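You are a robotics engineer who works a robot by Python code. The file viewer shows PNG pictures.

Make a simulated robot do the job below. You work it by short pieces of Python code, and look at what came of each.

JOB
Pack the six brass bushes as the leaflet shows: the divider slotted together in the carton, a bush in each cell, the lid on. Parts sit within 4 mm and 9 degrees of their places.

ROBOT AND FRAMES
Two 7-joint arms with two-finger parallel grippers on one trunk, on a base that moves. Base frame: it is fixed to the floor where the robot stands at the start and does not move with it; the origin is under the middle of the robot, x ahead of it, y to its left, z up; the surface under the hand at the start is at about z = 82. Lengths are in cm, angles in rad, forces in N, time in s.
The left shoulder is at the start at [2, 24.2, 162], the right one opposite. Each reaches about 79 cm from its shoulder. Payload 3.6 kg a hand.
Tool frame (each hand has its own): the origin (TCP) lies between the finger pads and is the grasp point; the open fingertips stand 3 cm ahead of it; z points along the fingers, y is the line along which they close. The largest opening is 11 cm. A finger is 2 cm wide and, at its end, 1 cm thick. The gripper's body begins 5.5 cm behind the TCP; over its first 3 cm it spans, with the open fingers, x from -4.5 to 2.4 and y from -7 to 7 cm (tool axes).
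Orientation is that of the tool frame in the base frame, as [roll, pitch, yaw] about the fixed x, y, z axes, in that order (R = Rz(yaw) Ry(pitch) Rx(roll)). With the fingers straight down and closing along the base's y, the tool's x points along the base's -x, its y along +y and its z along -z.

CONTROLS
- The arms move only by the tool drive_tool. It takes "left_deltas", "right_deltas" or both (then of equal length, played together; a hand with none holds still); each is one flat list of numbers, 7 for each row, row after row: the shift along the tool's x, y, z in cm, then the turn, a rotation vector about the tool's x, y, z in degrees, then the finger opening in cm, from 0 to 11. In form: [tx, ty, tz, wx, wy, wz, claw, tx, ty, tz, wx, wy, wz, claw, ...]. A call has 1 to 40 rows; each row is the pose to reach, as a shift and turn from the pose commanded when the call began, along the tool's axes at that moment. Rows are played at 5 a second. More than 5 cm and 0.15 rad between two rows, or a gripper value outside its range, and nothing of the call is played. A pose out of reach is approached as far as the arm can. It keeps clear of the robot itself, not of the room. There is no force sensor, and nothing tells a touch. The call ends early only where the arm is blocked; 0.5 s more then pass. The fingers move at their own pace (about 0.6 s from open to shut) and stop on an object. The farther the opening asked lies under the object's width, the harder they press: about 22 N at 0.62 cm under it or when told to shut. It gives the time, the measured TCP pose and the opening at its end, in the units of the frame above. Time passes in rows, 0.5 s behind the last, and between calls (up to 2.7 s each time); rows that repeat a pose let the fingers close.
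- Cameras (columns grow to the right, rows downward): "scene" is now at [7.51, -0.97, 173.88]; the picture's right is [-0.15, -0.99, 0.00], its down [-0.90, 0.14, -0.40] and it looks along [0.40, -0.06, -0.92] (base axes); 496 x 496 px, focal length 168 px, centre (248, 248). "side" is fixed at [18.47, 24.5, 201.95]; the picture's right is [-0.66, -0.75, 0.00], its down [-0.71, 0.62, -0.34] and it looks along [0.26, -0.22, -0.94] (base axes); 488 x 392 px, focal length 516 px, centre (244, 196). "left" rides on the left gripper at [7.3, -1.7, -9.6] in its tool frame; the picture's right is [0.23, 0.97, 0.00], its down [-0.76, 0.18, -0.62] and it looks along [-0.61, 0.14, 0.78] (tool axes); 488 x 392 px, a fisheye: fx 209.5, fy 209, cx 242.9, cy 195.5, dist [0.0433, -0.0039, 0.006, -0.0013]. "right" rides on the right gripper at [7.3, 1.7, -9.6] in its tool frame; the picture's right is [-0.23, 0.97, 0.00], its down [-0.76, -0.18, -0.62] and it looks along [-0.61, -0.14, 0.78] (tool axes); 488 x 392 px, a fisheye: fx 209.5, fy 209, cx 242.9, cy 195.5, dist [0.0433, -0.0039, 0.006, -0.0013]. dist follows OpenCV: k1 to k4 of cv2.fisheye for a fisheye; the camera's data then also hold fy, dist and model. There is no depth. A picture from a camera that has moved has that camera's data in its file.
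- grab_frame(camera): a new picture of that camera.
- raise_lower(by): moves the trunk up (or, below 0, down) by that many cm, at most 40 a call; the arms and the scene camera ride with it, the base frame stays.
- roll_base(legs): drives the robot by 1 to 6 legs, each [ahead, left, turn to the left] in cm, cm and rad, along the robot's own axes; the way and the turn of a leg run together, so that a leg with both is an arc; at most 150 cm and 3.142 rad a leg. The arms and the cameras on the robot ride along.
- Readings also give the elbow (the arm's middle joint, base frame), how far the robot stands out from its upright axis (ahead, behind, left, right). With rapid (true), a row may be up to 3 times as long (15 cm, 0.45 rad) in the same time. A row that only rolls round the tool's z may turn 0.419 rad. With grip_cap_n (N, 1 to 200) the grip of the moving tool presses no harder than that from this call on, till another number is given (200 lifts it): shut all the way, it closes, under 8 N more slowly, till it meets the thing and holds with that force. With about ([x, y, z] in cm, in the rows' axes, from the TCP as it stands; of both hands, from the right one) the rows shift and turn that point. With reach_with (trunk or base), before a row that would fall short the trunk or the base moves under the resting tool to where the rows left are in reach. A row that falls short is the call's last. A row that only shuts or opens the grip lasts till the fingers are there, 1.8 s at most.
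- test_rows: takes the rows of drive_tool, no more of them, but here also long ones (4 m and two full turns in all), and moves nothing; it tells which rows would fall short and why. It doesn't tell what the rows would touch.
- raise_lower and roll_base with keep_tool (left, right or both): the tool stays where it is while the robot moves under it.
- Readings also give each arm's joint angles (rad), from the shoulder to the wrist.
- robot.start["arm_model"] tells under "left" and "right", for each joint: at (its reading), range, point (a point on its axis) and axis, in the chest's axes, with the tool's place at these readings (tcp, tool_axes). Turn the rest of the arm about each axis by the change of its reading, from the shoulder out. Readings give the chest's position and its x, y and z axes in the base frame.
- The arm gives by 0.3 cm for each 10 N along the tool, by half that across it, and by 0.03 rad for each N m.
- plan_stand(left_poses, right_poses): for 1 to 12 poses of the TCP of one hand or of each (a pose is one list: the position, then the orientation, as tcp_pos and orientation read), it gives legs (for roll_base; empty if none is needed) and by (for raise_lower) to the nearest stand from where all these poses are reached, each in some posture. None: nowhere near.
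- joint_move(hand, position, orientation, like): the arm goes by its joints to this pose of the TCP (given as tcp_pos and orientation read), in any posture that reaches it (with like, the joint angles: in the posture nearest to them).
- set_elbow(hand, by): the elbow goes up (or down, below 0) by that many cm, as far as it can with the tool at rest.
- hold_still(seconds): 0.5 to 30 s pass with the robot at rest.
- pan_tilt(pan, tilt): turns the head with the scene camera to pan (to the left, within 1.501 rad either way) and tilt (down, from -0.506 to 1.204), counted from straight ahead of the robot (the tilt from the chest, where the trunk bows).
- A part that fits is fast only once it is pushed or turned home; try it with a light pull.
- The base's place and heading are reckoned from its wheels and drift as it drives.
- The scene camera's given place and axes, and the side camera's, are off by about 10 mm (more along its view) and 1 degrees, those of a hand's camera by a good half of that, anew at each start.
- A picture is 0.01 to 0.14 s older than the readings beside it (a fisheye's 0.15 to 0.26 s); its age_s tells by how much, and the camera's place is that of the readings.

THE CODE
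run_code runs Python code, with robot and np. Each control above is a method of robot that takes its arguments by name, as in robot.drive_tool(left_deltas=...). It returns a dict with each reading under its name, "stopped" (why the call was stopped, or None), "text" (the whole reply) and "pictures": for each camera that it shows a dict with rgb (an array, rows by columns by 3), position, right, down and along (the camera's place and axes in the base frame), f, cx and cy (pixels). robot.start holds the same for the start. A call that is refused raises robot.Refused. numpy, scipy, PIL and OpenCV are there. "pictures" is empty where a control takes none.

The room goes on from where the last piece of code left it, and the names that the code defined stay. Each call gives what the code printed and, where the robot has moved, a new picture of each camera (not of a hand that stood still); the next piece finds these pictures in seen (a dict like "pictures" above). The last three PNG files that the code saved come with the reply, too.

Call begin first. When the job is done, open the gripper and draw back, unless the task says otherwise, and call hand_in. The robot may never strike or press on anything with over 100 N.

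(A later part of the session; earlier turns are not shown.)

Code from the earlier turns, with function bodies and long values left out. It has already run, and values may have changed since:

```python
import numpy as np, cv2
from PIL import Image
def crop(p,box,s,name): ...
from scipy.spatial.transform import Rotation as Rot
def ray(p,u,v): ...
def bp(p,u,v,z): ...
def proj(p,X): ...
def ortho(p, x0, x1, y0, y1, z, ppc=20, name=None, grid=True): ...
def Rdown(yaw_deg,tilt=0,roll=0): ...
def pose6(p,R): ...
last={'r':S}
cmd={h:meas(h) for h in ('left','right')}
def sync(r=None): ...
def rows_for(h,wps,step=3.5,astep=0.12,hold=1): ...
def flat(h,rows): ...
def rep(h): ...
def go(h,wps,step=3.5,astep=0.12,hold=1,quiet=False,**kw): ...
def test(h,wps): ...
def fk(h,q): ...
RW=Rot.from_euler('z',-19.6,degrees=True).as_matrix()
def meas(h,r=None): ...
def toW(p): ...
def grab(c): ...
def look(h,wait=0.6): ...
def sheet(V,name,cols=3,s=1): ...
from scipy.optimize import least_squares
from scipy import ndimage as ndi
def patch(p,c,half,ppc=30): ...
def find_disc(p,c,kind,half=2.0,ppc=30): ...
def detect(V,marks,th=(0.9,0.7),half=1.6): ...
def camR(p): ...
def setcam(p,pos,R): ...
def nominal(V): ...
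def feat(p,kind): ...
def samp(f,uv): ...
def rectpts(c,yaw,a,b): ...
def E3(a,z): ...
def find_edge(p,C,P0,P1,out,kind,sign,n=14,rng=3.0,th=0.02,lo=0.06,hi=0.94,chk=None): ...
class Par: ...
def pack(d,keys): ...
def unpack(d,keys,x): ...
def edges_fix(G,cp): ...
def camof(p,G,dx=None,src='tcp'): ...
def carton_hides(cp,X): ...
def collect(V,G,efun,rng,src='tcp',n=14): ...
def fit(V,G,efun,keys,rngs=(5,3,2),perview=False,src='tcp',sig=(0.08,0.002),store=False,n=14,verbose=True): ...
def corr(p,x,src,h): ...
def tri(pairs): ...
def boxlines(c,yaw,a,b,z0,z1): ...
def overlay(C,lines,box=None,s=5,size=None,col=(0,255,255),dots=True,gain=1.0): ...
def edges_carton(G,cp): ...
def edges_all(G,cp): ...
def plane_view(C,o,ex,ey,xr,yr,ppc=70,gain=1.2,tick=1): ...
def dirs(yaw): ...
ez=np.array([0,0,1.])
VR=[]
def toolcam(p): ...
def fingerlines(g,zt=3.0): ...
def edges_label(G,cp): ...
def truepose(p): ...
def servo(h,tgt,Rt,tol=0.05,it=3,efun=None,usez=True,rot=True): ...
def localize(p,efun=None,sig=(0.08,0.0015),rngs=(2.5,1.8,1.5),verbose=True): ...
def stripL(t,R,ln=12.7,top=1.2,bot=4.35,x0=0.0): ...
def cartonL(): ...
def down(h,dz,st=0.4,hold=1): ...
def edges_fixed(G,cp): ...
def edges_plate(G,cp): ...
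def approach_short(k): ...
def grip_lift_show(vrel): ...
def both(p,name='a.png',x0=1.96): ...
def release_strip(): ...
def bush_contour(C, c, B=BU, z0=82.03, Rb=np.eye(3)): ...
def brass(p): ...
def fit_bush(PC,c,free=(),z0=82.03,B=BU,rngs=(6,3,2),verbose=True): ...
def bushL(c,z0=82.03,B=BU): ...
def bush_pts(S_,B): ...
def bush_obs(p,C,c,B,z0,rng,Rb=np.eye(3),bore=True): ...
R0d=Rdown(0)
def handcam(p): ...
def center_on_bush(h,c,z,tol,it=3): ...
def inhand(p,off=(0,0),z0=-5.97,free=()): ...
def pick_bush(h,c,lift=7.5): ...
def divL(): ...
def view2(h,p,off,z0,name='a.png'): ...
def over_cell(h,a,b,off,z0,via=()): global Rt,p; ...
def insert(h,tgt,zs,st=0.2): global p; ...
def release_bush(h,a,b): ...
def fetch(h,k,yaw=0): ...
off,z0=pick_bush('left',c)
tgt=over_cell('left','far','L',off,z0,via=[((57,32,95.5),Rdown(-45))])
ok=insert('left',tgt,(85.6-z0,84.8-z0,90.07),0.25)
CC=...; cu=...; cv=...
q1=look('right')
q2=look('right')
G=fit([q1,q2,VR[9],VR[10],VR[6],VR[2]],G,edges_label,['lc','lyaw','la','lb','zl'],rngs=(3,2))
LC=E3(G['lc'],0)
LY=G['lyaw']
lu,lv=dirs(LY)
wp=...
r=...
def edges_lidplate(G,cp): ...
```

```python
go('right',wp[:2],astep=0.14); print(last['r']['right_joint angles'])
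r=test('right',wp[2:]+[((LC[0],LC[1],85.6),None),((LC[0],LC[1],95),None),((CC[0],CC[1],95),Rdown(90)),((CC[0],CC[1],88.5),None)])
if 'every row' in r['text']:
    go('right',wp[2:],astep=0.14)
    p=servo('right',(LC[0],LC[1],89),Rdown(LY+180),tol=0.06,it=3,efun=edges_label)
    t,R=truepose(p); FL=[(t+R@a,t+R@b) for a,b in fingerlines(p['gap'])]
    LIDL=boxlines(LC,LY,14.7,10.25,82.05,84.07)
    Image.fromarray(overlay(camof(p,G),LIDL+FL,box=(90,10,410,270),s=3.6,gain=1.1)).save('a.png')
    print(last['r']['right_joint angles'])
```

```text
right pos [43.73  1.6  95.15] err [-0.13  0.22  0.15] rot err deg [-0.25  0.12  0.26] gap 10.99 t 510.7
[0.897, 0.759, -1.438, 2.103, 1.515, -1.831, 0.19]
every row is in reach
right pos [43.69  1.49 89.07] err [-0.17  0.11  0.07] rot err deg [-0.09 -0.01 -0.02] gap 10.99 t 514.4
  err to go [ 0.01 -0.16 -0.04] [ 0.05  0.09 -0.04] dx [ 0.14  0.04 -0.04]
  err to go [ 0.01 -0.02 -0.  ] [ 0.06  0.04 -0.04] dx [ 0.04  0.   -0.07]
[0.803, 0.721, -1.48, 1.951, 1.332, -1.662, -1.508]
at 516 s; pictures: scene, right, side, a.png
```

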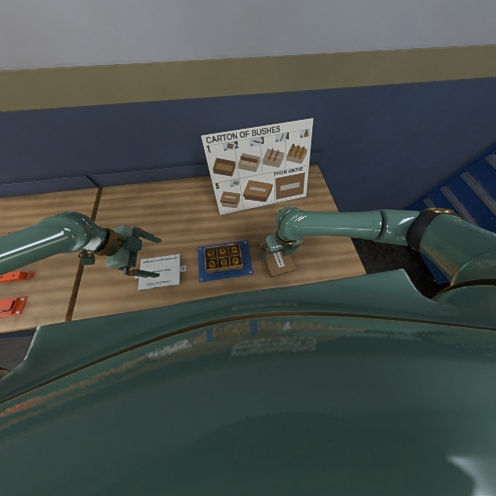

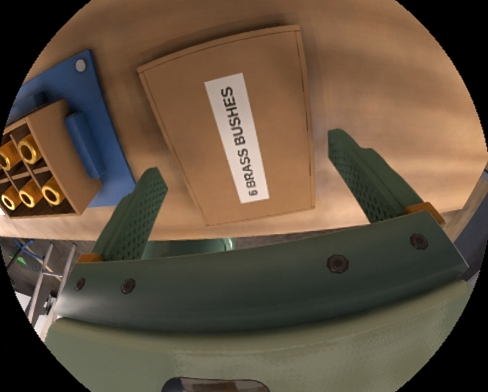

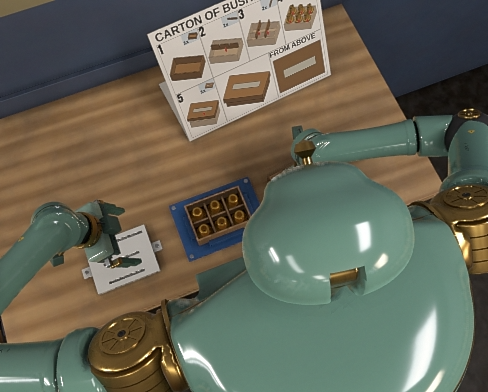

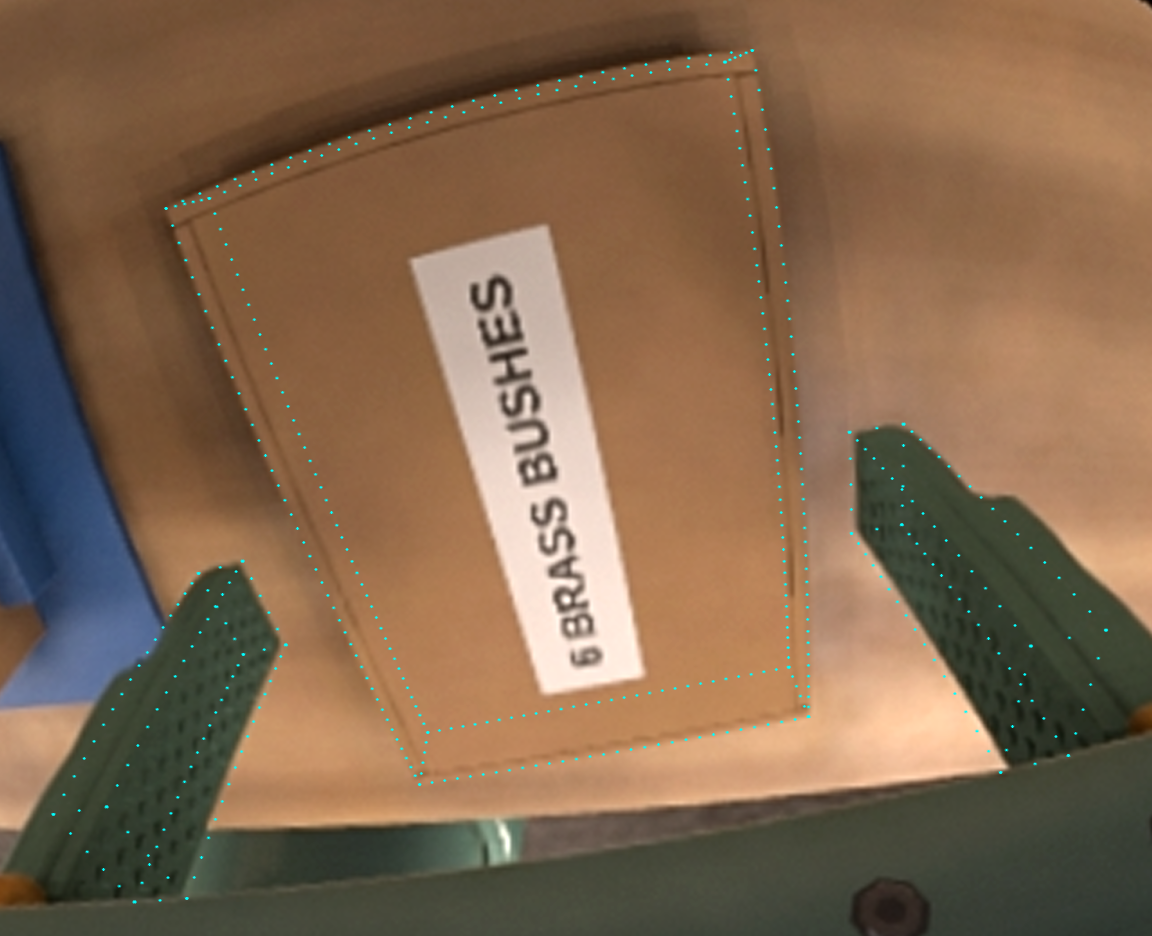

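```python
Rl=Rdown(LY+180)
down('right',1.6,0.4); p=servo('right',(LC[0],LC[1],87.4),Rl,tol=0.06,it=2,efun=edges_label,rot=False)
t,R=truepose(p); down('right',t[2]-85.6,0.3); p=servo('right',(LC[0],LC[1],85.6),Rl,tol=0.06,it=2,efun=edges_label,rot=False)
t,R=truepose(p)
def label_inhand(p,x0,verbose=True):
    C=handcam(p); x=np.array(x0,float)
    def E(x):
        Rr=Rot.from_rotvec(np.radians([0,x[4],x[3]])).as_matrix(); po=rectpts((0,0),0,G['la'],G['lb']); out=[]
        for i in range(4):
            a,b=po[i],po[(i+1)%4]; tt=(b-a)/np.linalg.norm(b-a); out.append((x[:3]+Rr@E3(a,0),x[:3]+Rr@E3(b,0),Rr@np.array([tt[1],-tt[0],0])))
        return out
    for rng in (4,2):
        O=[find_edge(p,C,a,b,o,'lum',-1,n=20,rng=rng,th=0.03) for a,b,o in E(x)]
        rays=[np.array([ray(C,*k[1]) for k in o]) for o in O]
        def f(y):
            out=[]
            for (a,b,o),rr in zip(E(y),rays):
                if len(rr): nn=np.cross(a-C['position'],b-a); out.append(rr@nn/np.linalg.norm(nn)*209.5)
            return np.concatenate(out)
        s=least_squares(f,x,loss='soft_l1',f_scale=0.3); x=s.x
    if verbose: print('label in hand xyz,yaw,pitch',x.round(2),'med',np.median(abs(s.fun)).round(2),len(s.fun))
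    return x
xa=label_inhand(p,[0,0,G['zl']-t[2],0,0])
go('right',[(None,None,0.0)],hold=5,grip_cap_n=6)
go('right',[(None,None,0.0)],hold=2,grip_cap_n=18)
p0=look('right'); xb=label_inhand(p0,xa)
pc=cmd['right'][0]
go('right',[(pc+[0,0,1],None,None,0.5),(pc+[0,0,9],None,None,1.5)])
p1=look('right'); xc=label_inhand(p1,xb)
```

```text
err to go [-0.03  0.02 -0.06] [ 0.06  0.06 -0.02] dx [ 0.09 -0.01 -0.04]
  err to go [-0.08 -0.07  0.1 ] [ 0.1   0.08 -0.04] dx [ 0.1   0.08 -0.02]
  err to go [0.   0.03 0.04] [ 0.06  0.03 -0.02] dx [ 0.03 -0.01 -0.02]
label in hand xyz,yaw,pitch [ 0.   -0.03 -1.47 -0.01 -0.39] med 0.02 80
right pos [43.83  1.35 85.56] err [ 0.03  0.16 -0.03] rot err deg [-0.13 -0.09  0.02] gap 10.27 t 523.2
right pos [43.77  1.25 85.55] err [-0.03  0.06 -0.04] rot err deg [-0.13 -0.09  0.02] gap 10.21 t 523.9
label in hand xyz,yaw,pitch [ 0.05  0.   -1.42 -0.05 -0.37] med 0.01 80
right pos [43.89  1.41 94.77] err [0.1  0.21 0.18] rot err deg [-0.08 -0.08  0.02] gap 10.21 t 526.5
label in hand xyz,yaw,pitch [ 0.05  0.   -1.42 -0.05 -0.35] med 0.01 80
at 527 s; pictures: scene, right, side
```

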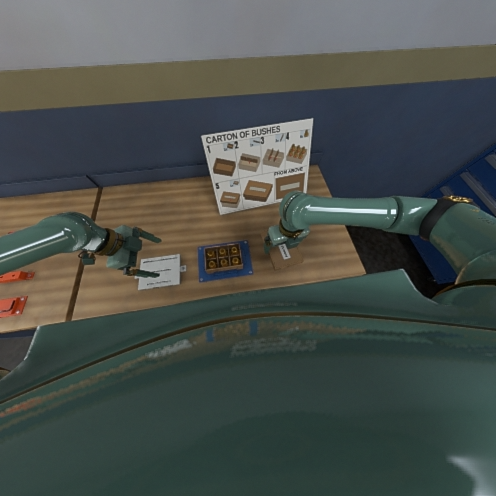

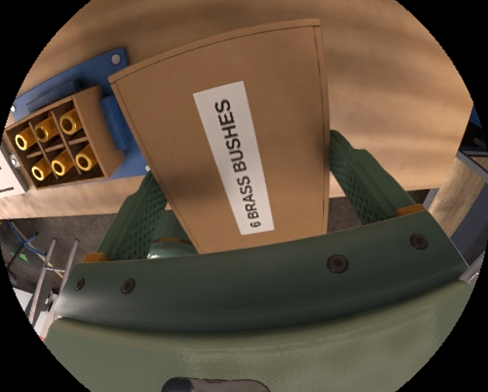

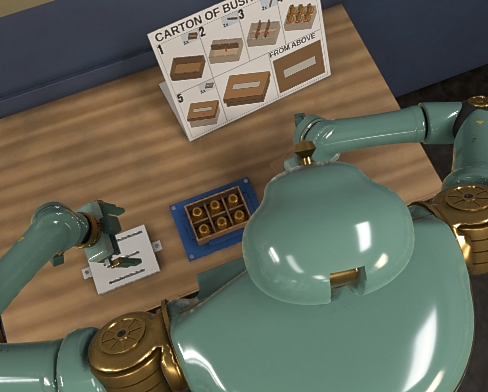

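```python
def lid_world(t,R,x=None):
    x=xc if x is None else x
    M=R@R0d.T
    return [(t+M@a,t+M@b) for a,b in boxlines((x[0],x[1]),x[3],14.7,10.25,x[2]-0.06-2.03,x[2]-0.06)]
def mask_lid(q,t,R,grow=4):
    C=camof(q,G,np.zeros(6)); pts=np.vstack([proj(C,a+np.linspace(0,1,12)[:,None]*(b-a)) for a,b in lid_world(t,R)])
    m=np.zeros(q['rgb'].shape[:2],np.uint8); cv2.fillConvexPoly(m,cv2.convexHull(pts.astype(np.int32)),1)
    q.pop('f_green',None); q['f_green']=np.maximum(feat(q,'green'),ndi.binary_dilation(m,iterations=grow).astype(np.float32))
_look=look
def look(h,wait=0.6):
    q=_look(h,wait)
    if HOLD_LID: mask_lid(q,*meas('right'))
    return q
HOLD_LID=True
Rt=Rdown(90+G['cyaw']-xc[3]); tgt=CC-xc[0]*cv
go('right',[((45,10,95),Rdown(140)),((tgt[0],tgt[1],95),Rt),((tgt[0],tgt[1],92.5),None,None,1.0)],step=2.5)
p=servo('right',(tgt[0],tgt[1],92.5),Rt,tol=0.06,it=2); print(p['nobs'])
def view_lid(p,name='a.png'):
    t,R=truepose(p); q=grab('left'); mask_lid(q,t,R); localize(q,verbose=False)
    L=lid_world(t,R); E=[e[:2] for e in edges_all(G,p['position'])]
    a=overlay(camof(p,G),L+E,box=(80,0,400,160),s=4,gain=1.2)
    b=plane_view(camof(q,G),CC+7.1*cv,cu,ez,(-8,8),(83,92),80,gain=1.4)
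    Image.fromarray(np.vstack([a,b])).save(name); return q
q=view_lid(p); label_inhand(p,xc)
```

```text
right pos [45.61 22.51 92.66] err [0.03 0.05 0.16] rot err deg [-0.23 -0.26  0.02] gap 10.21 t 531.2
  err to go [-0.   -0.07 -0.15] [ 0.18  0.24 -0.03] dx [ 0.    0.01 -0.  ]
  err to go [-0.02 -0.1   0.09] [ 0.08 -0.24 -0.03] dx [-0.   -0.08  0.02]
  err to go [-0.14 -0.01  0.01] [ 0.07 -0.21 -0.01] dx [-0.   -0.06  0.01]
10
Traceback (most recent call last):
  File "code67", line 25, in <module>
    q=view_lid(p); label_inhand(p,xc)
                   ~~~~~~~~~~~~^^^^^^
  File "code66", line 21, in label_inhand
    s=least_squares(f,x,loss='soft_l1',f_scale=0.3); x=s.x
  File "code66", line 20, in f
    return np.concatenate(out)
           ~~~~~~~~~~~~~~^^^^^
ValueError: need at least one array to concatenate
at 534 s; pictures: scene, right, side, a.png
```

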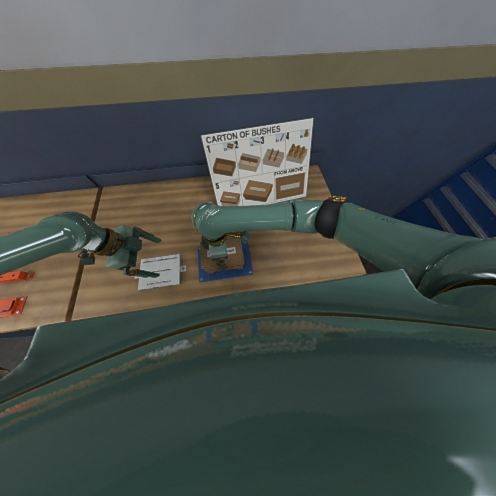

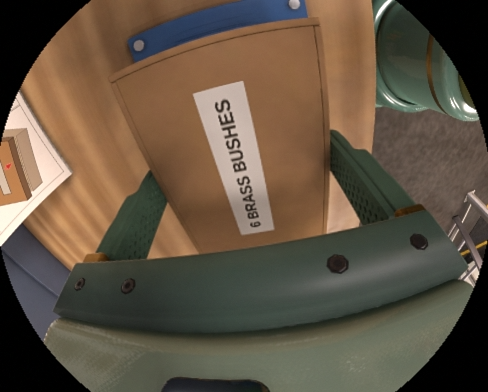

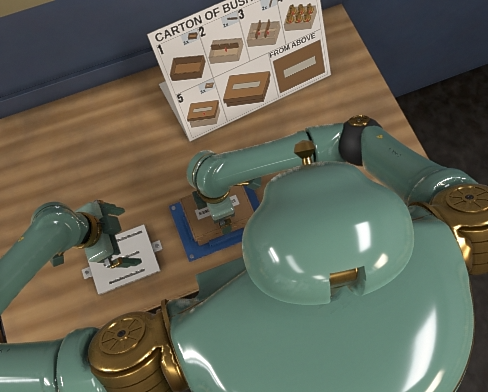

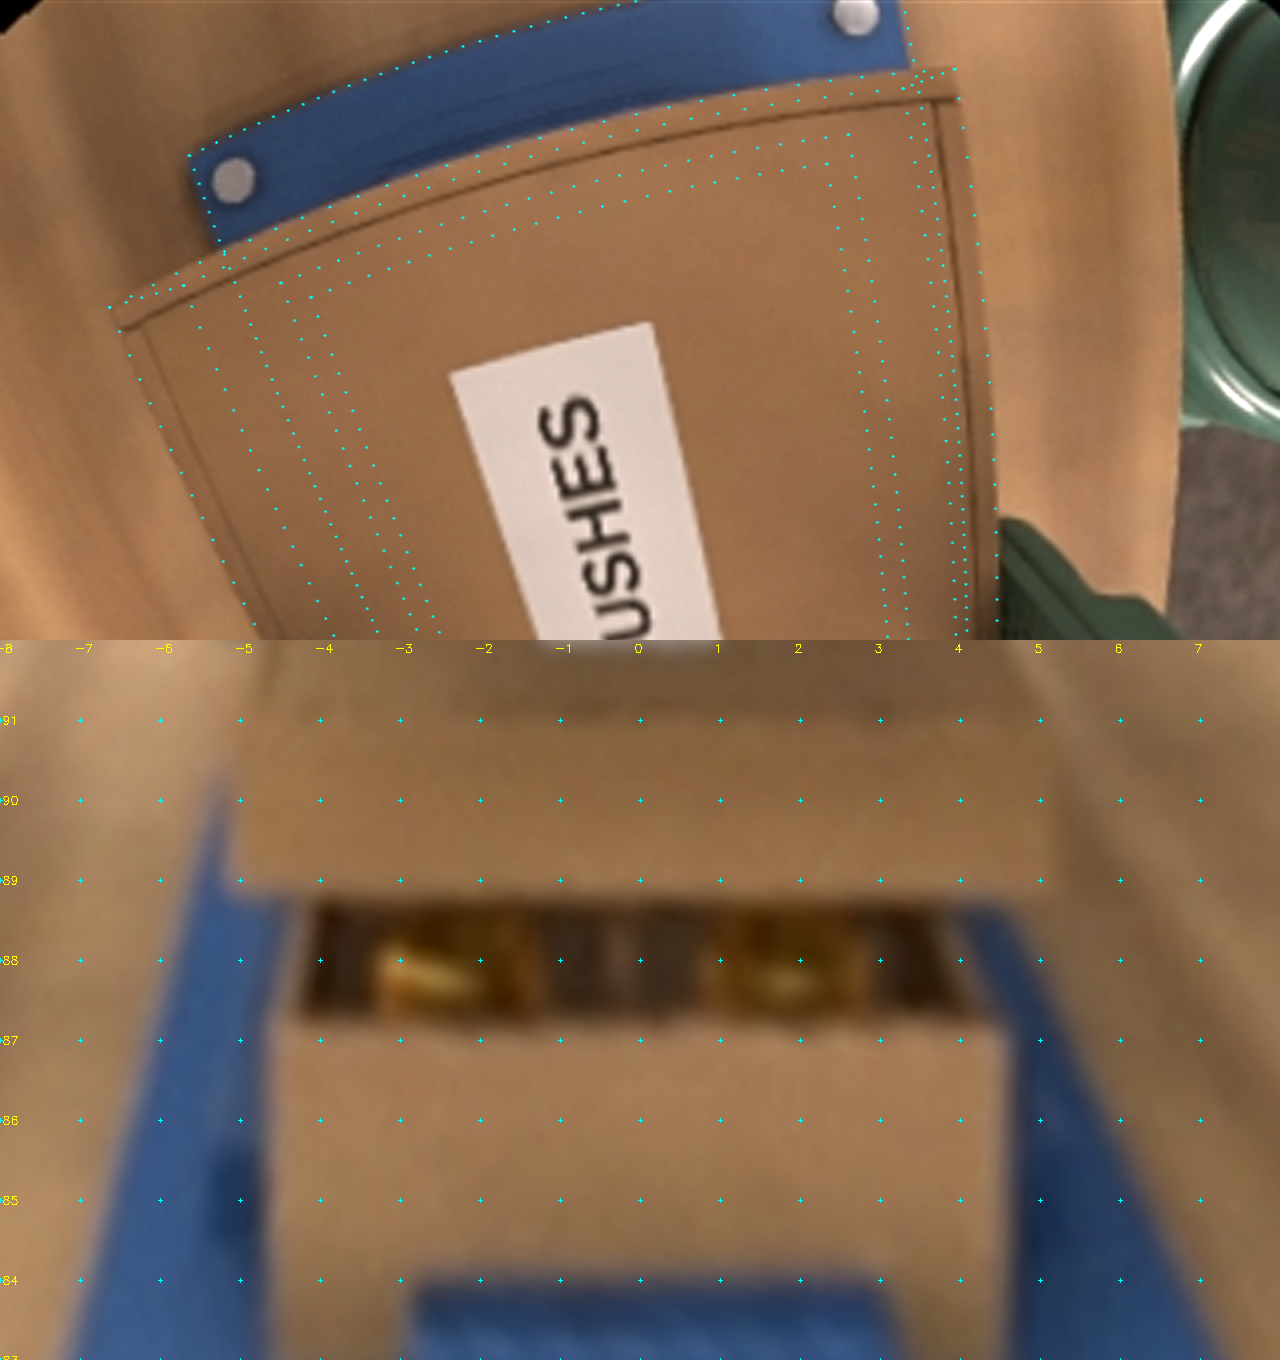

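```python
def edges_near(G,cp):
    E=edges_plate(G,cp); out=[E[3]]
    a,b=E[0][:2]; out.append((a,a+(b-a)*0.16)+E[0][2:])
    a,b=E[2][:2]; out.append((b+(a-b)*0.16,b)+E[2][2:])
    return out
def lidcheck(p):
    q=dict(p); q.pop('f_green',None); return label_inhand(q,xc)
t,R=localize(p,edges_near); lidcheck(p)
down('right',t[2]-90.9,0.3)
p=servo('right',(tgt[0],tgt[1],90.9),Rt,tol=0.04,it=4,efun=edges_near,rot=False); print(p['nobs'])
q=view_lid(p)
```

```text
vis pose [45.63 22.46 92.48] vis-cmd [0.07 0.15 0.03] rot [-0.29  0.23  0.04] dx [-0.09 -0.06  0.01] [-0.01  0.02 -0.01] n 26 res 0.3
label in hand xyz,yaw,pitch [ 0.05  0.   -1.42 -0.04 -0.35] med 0.01 80
  err to go [0.02 0.04 0.02] [-0.1  -0.   -0.01] dx [-0.02  0.01 -0.04]
24
at 536 s; pictures: scene, right, side, a.png
```

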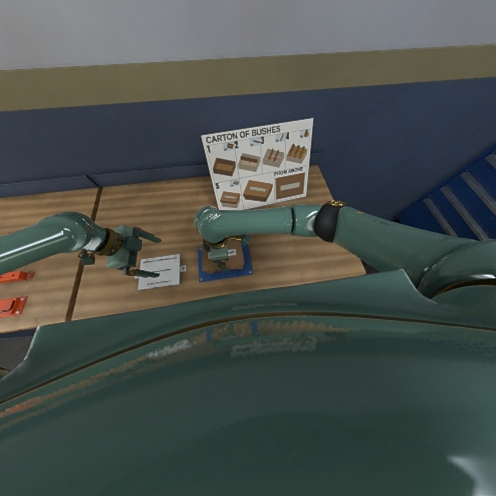

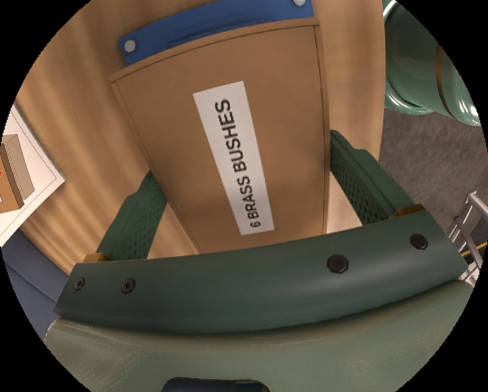

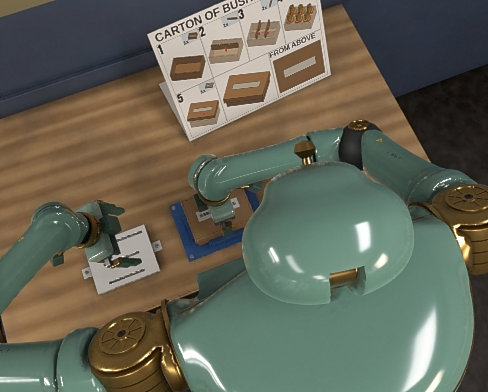

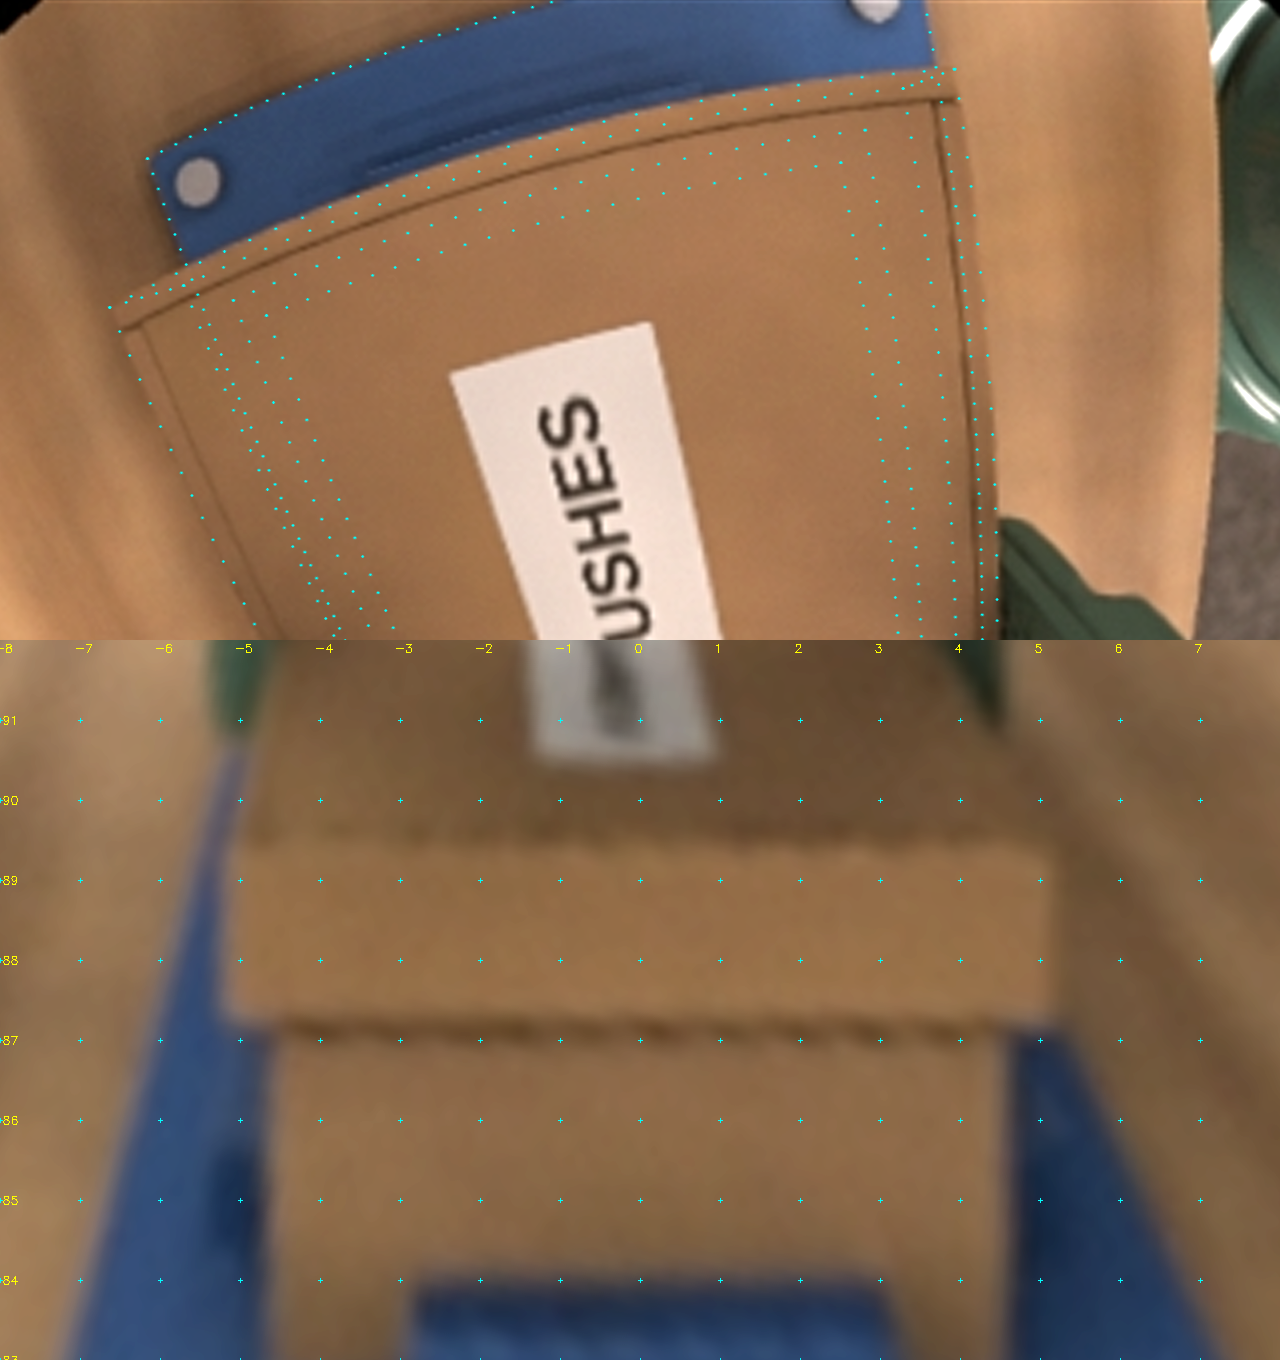

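```python
def lid_down(zs,st=0.15):
    global p
    for z in zs:
        t,R=truepose(p); e=tgt-t; e[2]=0; e=np.where(abs(e)>0.03,e*0.5,0)
        go('right',[(cmd['right'][0]+e+[0,0,z-t[2]],None,None,st)],quiet=True)
        p=look('right'); t,R=localize(p,edges_near,verbose=False); x=lidcheck(p)
        print('z',z,'off',(t-E3(tgt,z)).round(2),'rot',Rot.from_matrix(R@Rt.T).as_rotvec(degrees=True).round(2),'cmd z',cmd['right'][0][2].round(2),'n',p['nobs'])
        if t[2]-z>0.17 or abs(x[4]-xc[4])>0.8 or abs(x[2]-xc[2])>0.1: print('held up'); return False
    return True
ok=lid_down((90.5,90.2,89.8,89.3))
q=view_lid(p)
```

```text
label in hand xyz,yaw,pitch [ 0.05  0.   -1.42 -0.05 -0.35] med 0.01 80
z 90.5 off [-0.04  0.12  0.13] rot [ 0.07  0.   -0.03] cmd z 90.48 n 20
label in hand xyz,yaw,pitch [ 0.05  0.   -1.42 -0.05 -0.36] med 0.03 80
z 90.2 off [0.   0.03 0.  ] rot [ 0.11 -0.01 -0.02] cmd z 90.06 n 21
label in hand xyz,yaw,pitch [ 0.05  0.   -1.41 -0.05 -0.32] med 0.01 80
z 89.8 off [ 0.02 -0.04  0.01] rot [0.1  0.02 0.01] cmd z 89.66 n 24
label in hand xyz,yaw,pitch [ 0.05  0.   -1.41 -0.06 -0.33] med 0.01 80
z 89.3 off [ 0.05  0.   -0.01] rot [ 0.08 -0.    0.01] cmd z 89.15 n 24
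at 542 s; pictures: scene, right, side, a.png
```

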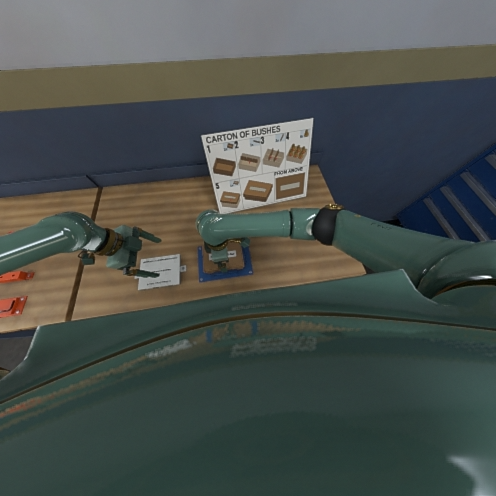

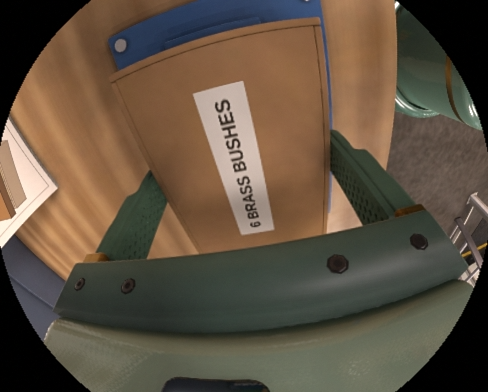

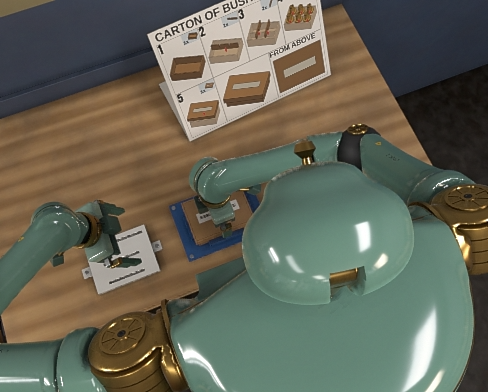

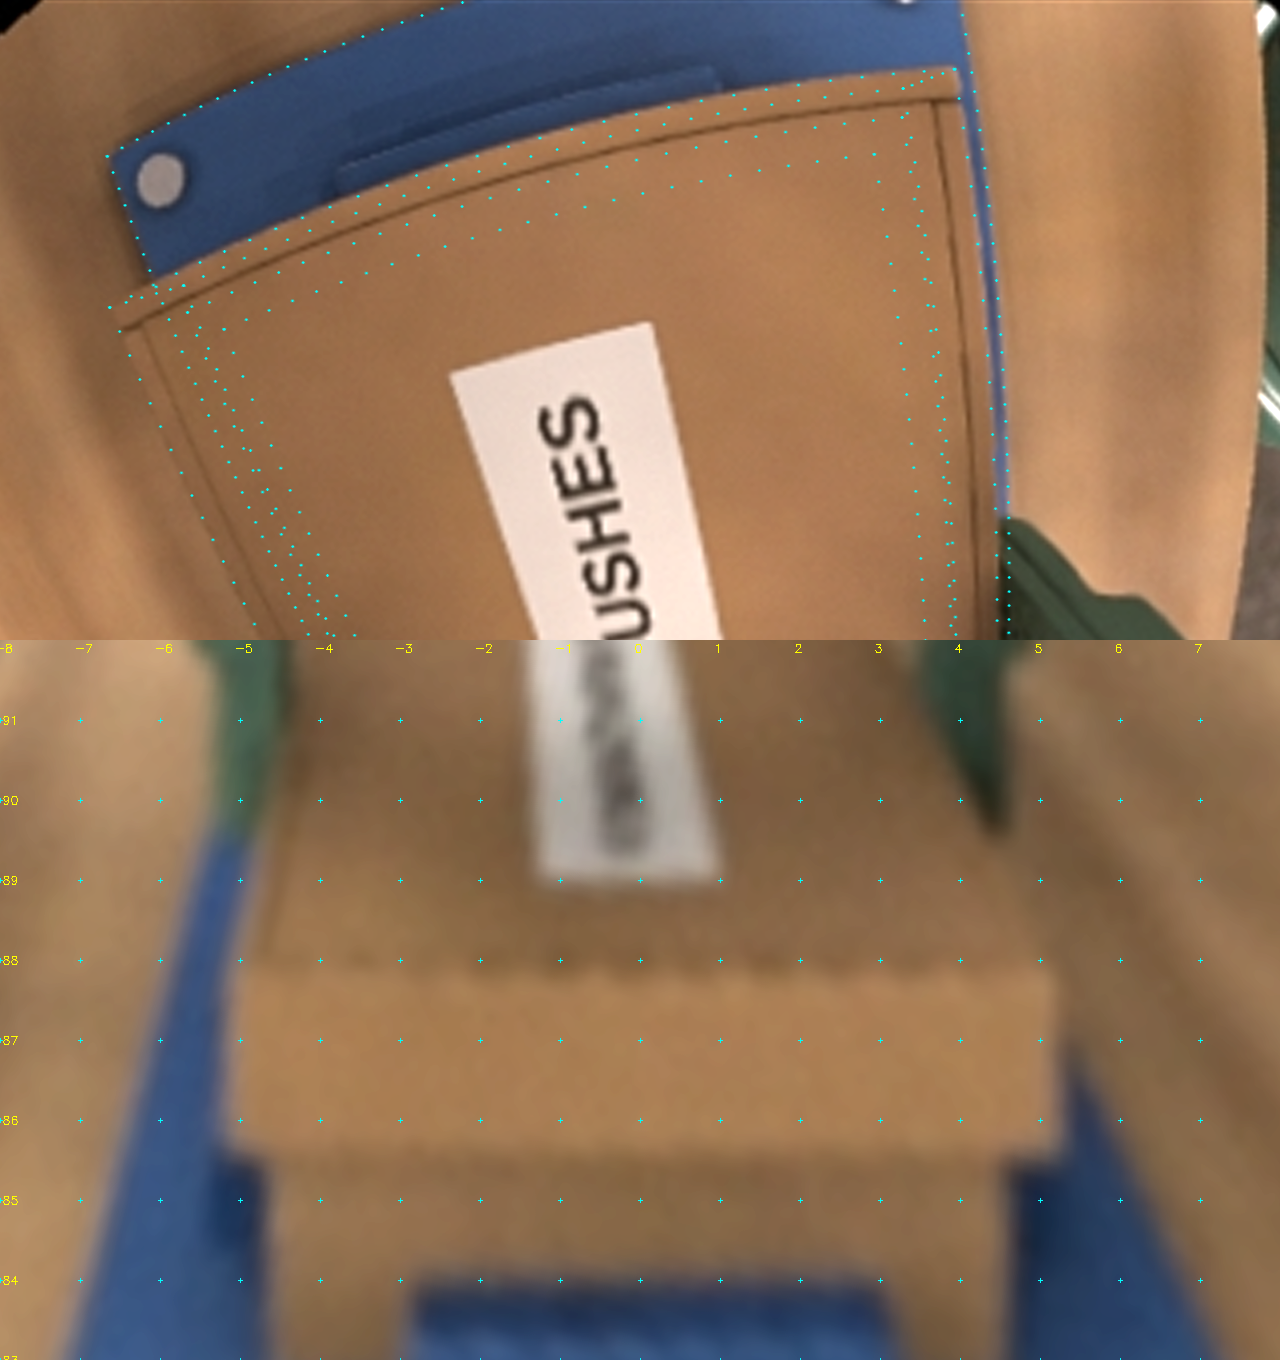

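```python
ok=lid_down((88.95,88.75,88.6,88.5))
for k in range(2):
    if cmd['right'][0][2]>88.15:
        down('right',min(0.15,cmd['right'][0][2]-88.1),0.15); p=look('right'); t,R=localize(p,edges_near); lidcheck(p)
q=view_lid(p)
```

```text
label in hand xyz,yaw,pitch [ 0.05  0.   -1.42 -0.05 -0.36] med 0.02 80
z 88.95 off [-0.01 -0.05 -0.04] rot [0.11 0.   0.  ] cmd z 88.8 n 26
label in hand xyz,yaw,pitch [ 0.05  0.   -1.41 -0.05 -0.34] med 0.01 80
z 88.75 off [ 0.02 -0.01 -0.04] rot [-0.02  0.07 -0.04] cmd z 88.64 n 23
label in hand xyz,yaw,pitch [ 0.05  0.   -1.41 -0.05 -0.34] med 0.03 80
z 88.6 off [ 0.02 -0.01  0.08] rot [-0.02  0.07 -0.04] cmd z 88.53 n 23
label in hand xyz,yaw,pitch [ 0.05  0.   -1.42 -0.05 -0.36] med 0.01 80
z 88.5 off [ 0.03 -0.02  0.15] rot [0.04 0.13 0.01] cmd z 88.35 n 29
vis pose [45.61 22.44 88.65] vis-cmd [0.06 0.15 0.45] rot [-0.17  0.12  0.07] dx [ 0.03 -0.02 -0.05] [ 0.01 -0.    0.  ] n 29 res 0.18
label in hand xyz,yaw,pitch [ 0.05  0.   -1.41 -0.05 -0.31] med 0.01 80
vis pose [45.61 22.45 88.64] vis-cmd [0.06 0.15 0.54] rot [-0.16  0.12  0.07] dx [ 0.03 -0.01 -0.05] [ 0.01 -0.    0.01] n 29 res 0.18
label in hand xyz,yaw,pitch [ 0.05  0.   -1.41 -0.06 -0.32] med 0.01 80
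at 550 s; pictures: scene, right, side, a.png
```

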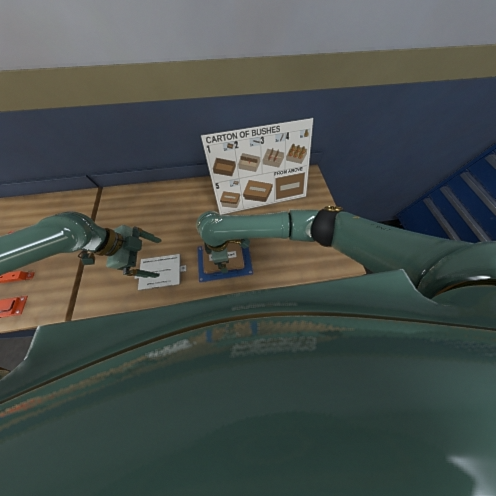

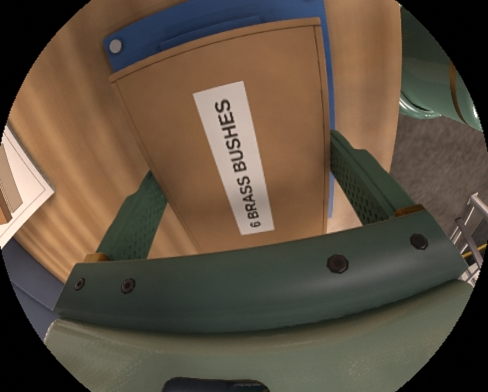

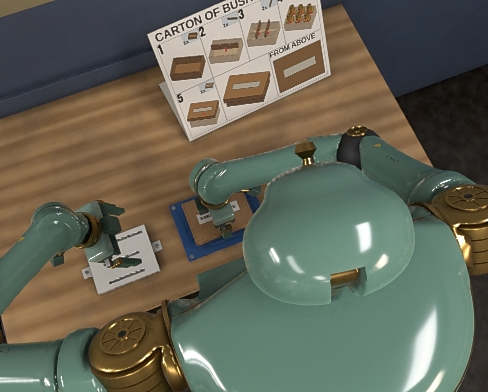

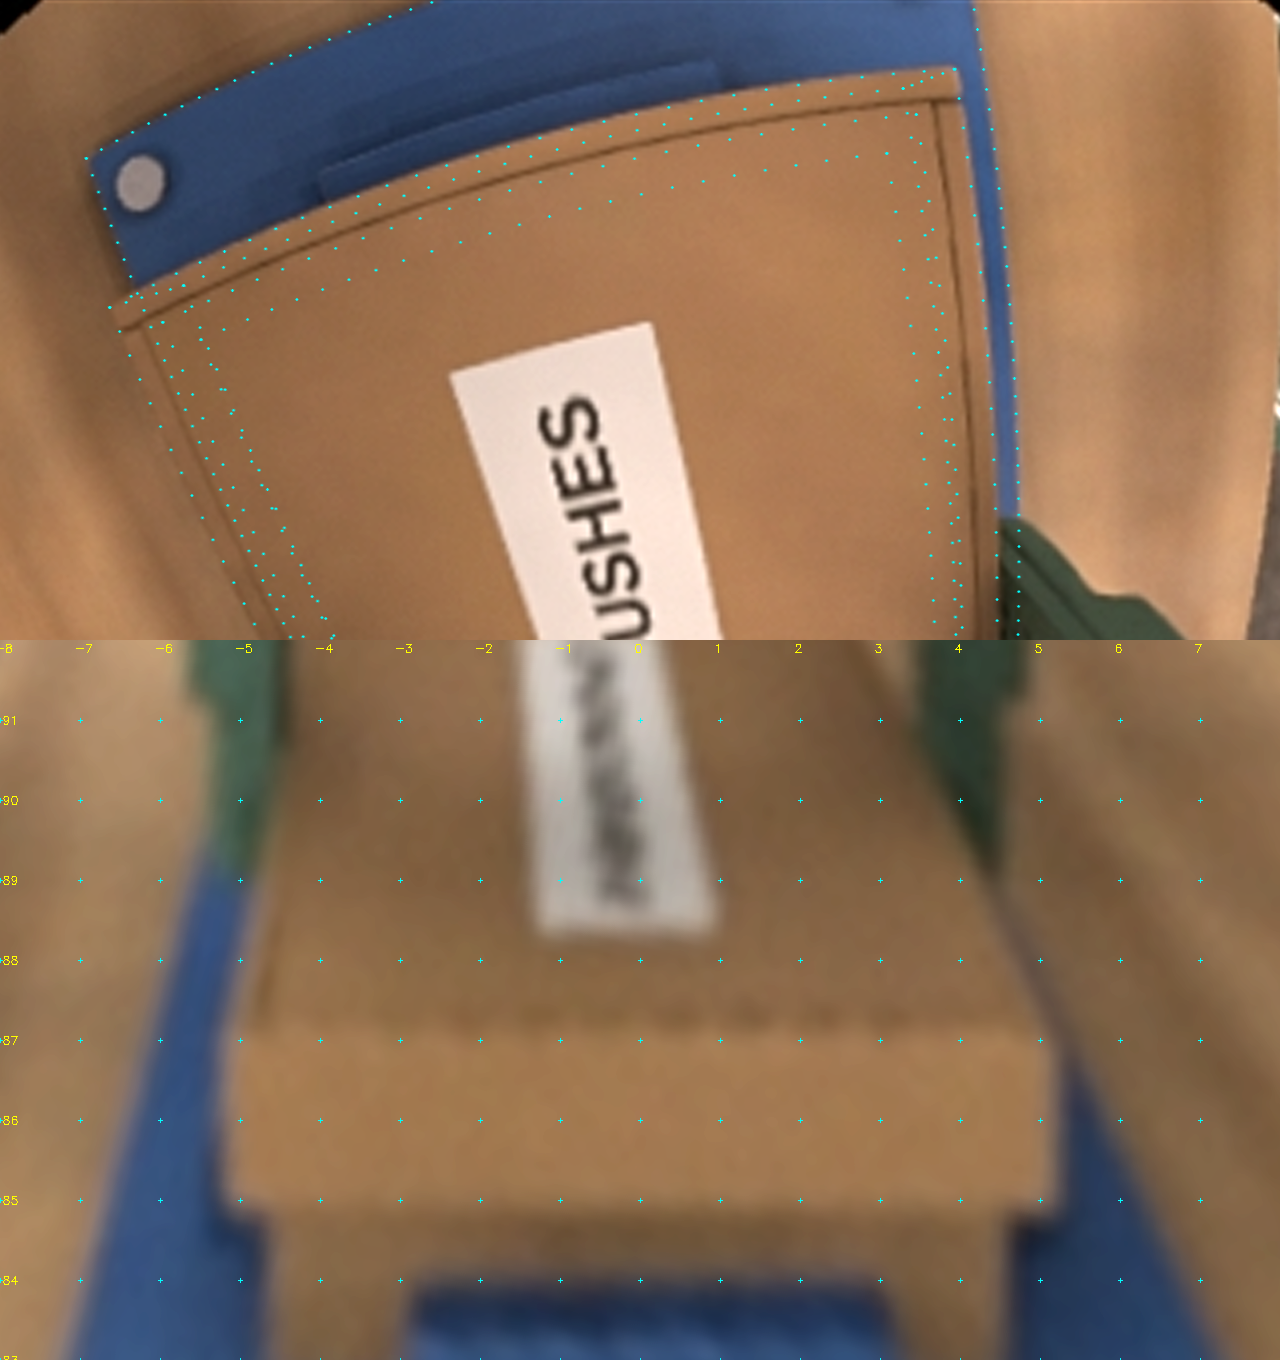

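```python
go('right',[(cmd['right'][0]+[0,0,0.35],None,None,0.2)],quiet=True)
go('right',[(None,None,11.0)],hold=4,grip_cap_n=5)
HOLD_LID=False
go('right',[(cmd['right'][0]+[0,0,3],None,None,0.5),(cmd['right'][0]+[0,0,9],None,None,2)])
F=[look('right')]
for v in [((46,19,97),Rdown(45)),((45,16,96),Rdown(10,-15))]:
    go('right',[v],quiet=True,astep=0.14); F.append(look('right'))
F.append(grab('left'))
for x in F: localize(x,edges_plate,verbose=False)
G.update(lc=G['cc'].copy(),lyaw=90+G['cyaw'],zl=87.22)
G=fit(F[:3],G,edges_label,['lc','lyaw','zl'],rngs=(3,2))
print('lid - carton',(G['lc']-G['cc']).round(2),round(G['lyaw']-90-G['cyaw'],2),'label above rim',round(G['zl']-G['zc'],2))
L=boxlines(G['cc'],G['cyaw'],10.25,14.7,85.15,87.17)
sheet([overlay(camof(x,G),L,size=600,gain=1.15) for x in F],'a.png',2)
```

```text
right pos [45.47 22.48 88.43] err [-0.07  0.18 -0.02] rot err deg [-0.21  0.09  0.01] gap 10.97 t 552.1
right pos [45.62 22.56 97.52] err [0.07 0.26 0.07] rot err deg [ 0.01 -0.09 -0.04] gap 10.97 t 554.3
n 168 rms 0.073 med 0.058
n 168 rms 0.074 med 0.054
{'lc': [45.592, 22.494], 'lyaw': 89.77, 'zl': 87.331}
lid - carton [ 0.01 -0.01] 0.02 label above rim 0.43
at 559 s; pictures: scene, right, side, a.png
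```

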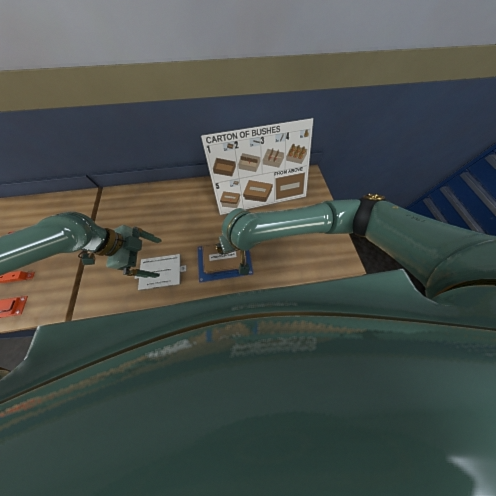

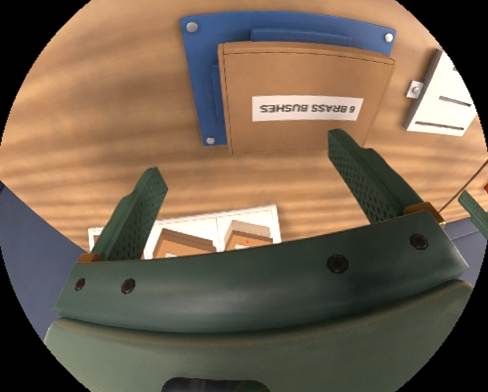

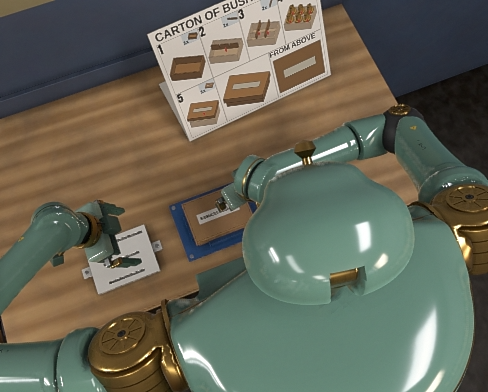

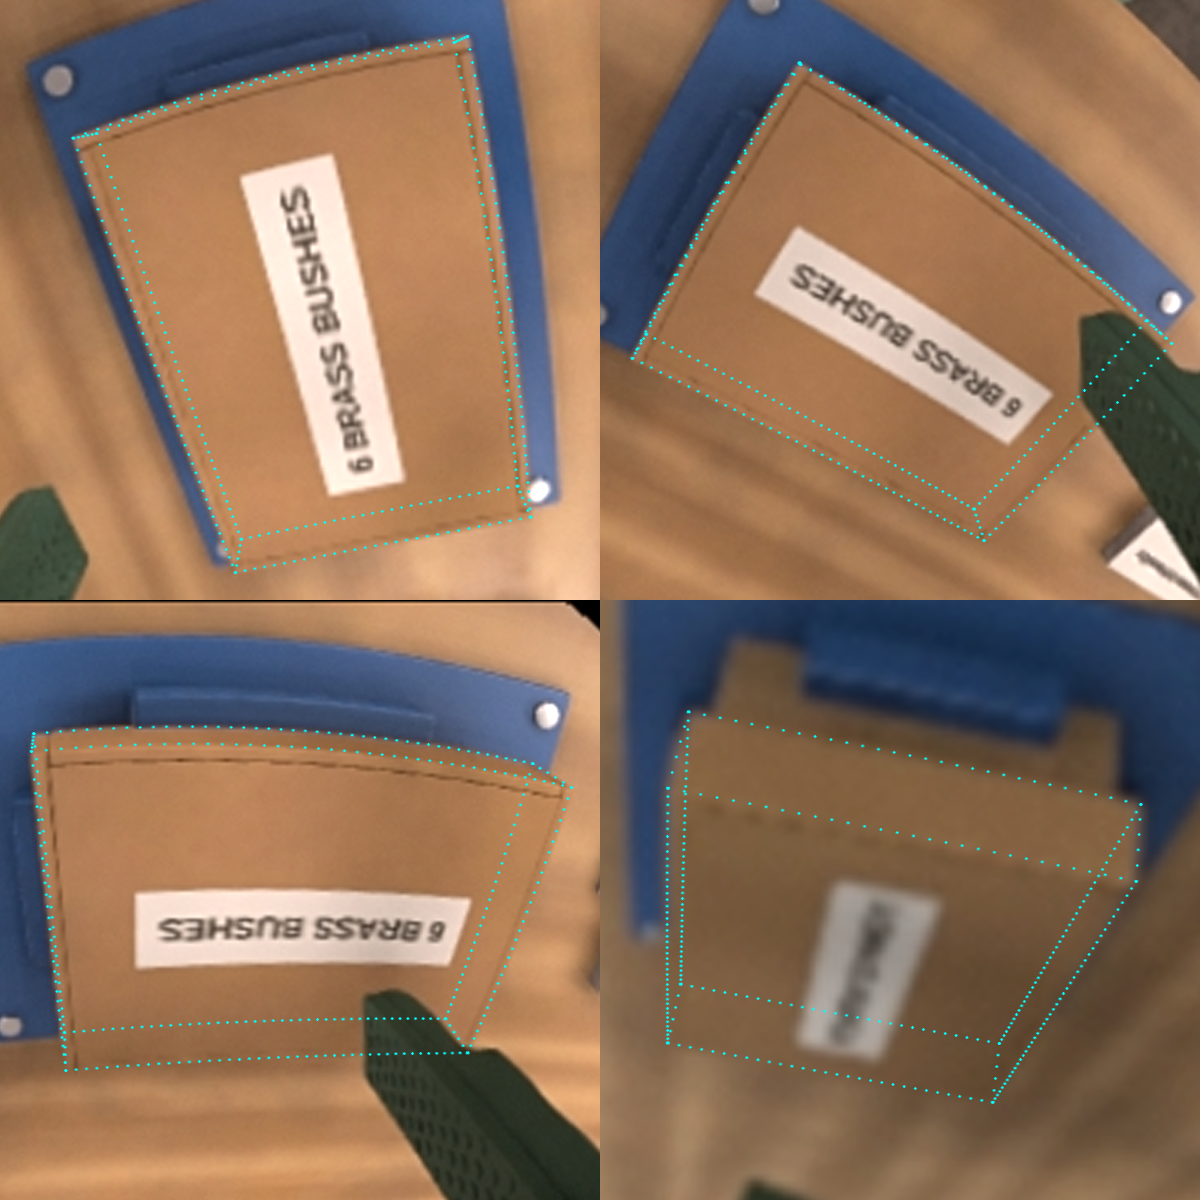

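```python
go('right',[((44,8,102),Rdown(0)),((42,-12,106),Rdown(0))])
go('left',[((44,54,106),Rdown(-30))],astep=0.14)
robot.hold_still(seconds=2)
crop(grab('side'),(60,0,420,320),3,'a.png')
```

```text
right pos [ 42.21 -11.85 106.03] err [0.21 0.15 0.03] rot err deg [ 0.15 -0.06  0.2 ] gap 10.97 t 561.4
left pos [ 43.97  53.98 106.22] err [-0.03 -0.02  0.22] rot err deg [-0.05  0.1   0.23] gap 10.99 t 563.6
at 566 s; pictures: scene, right, left, side, a.png
```

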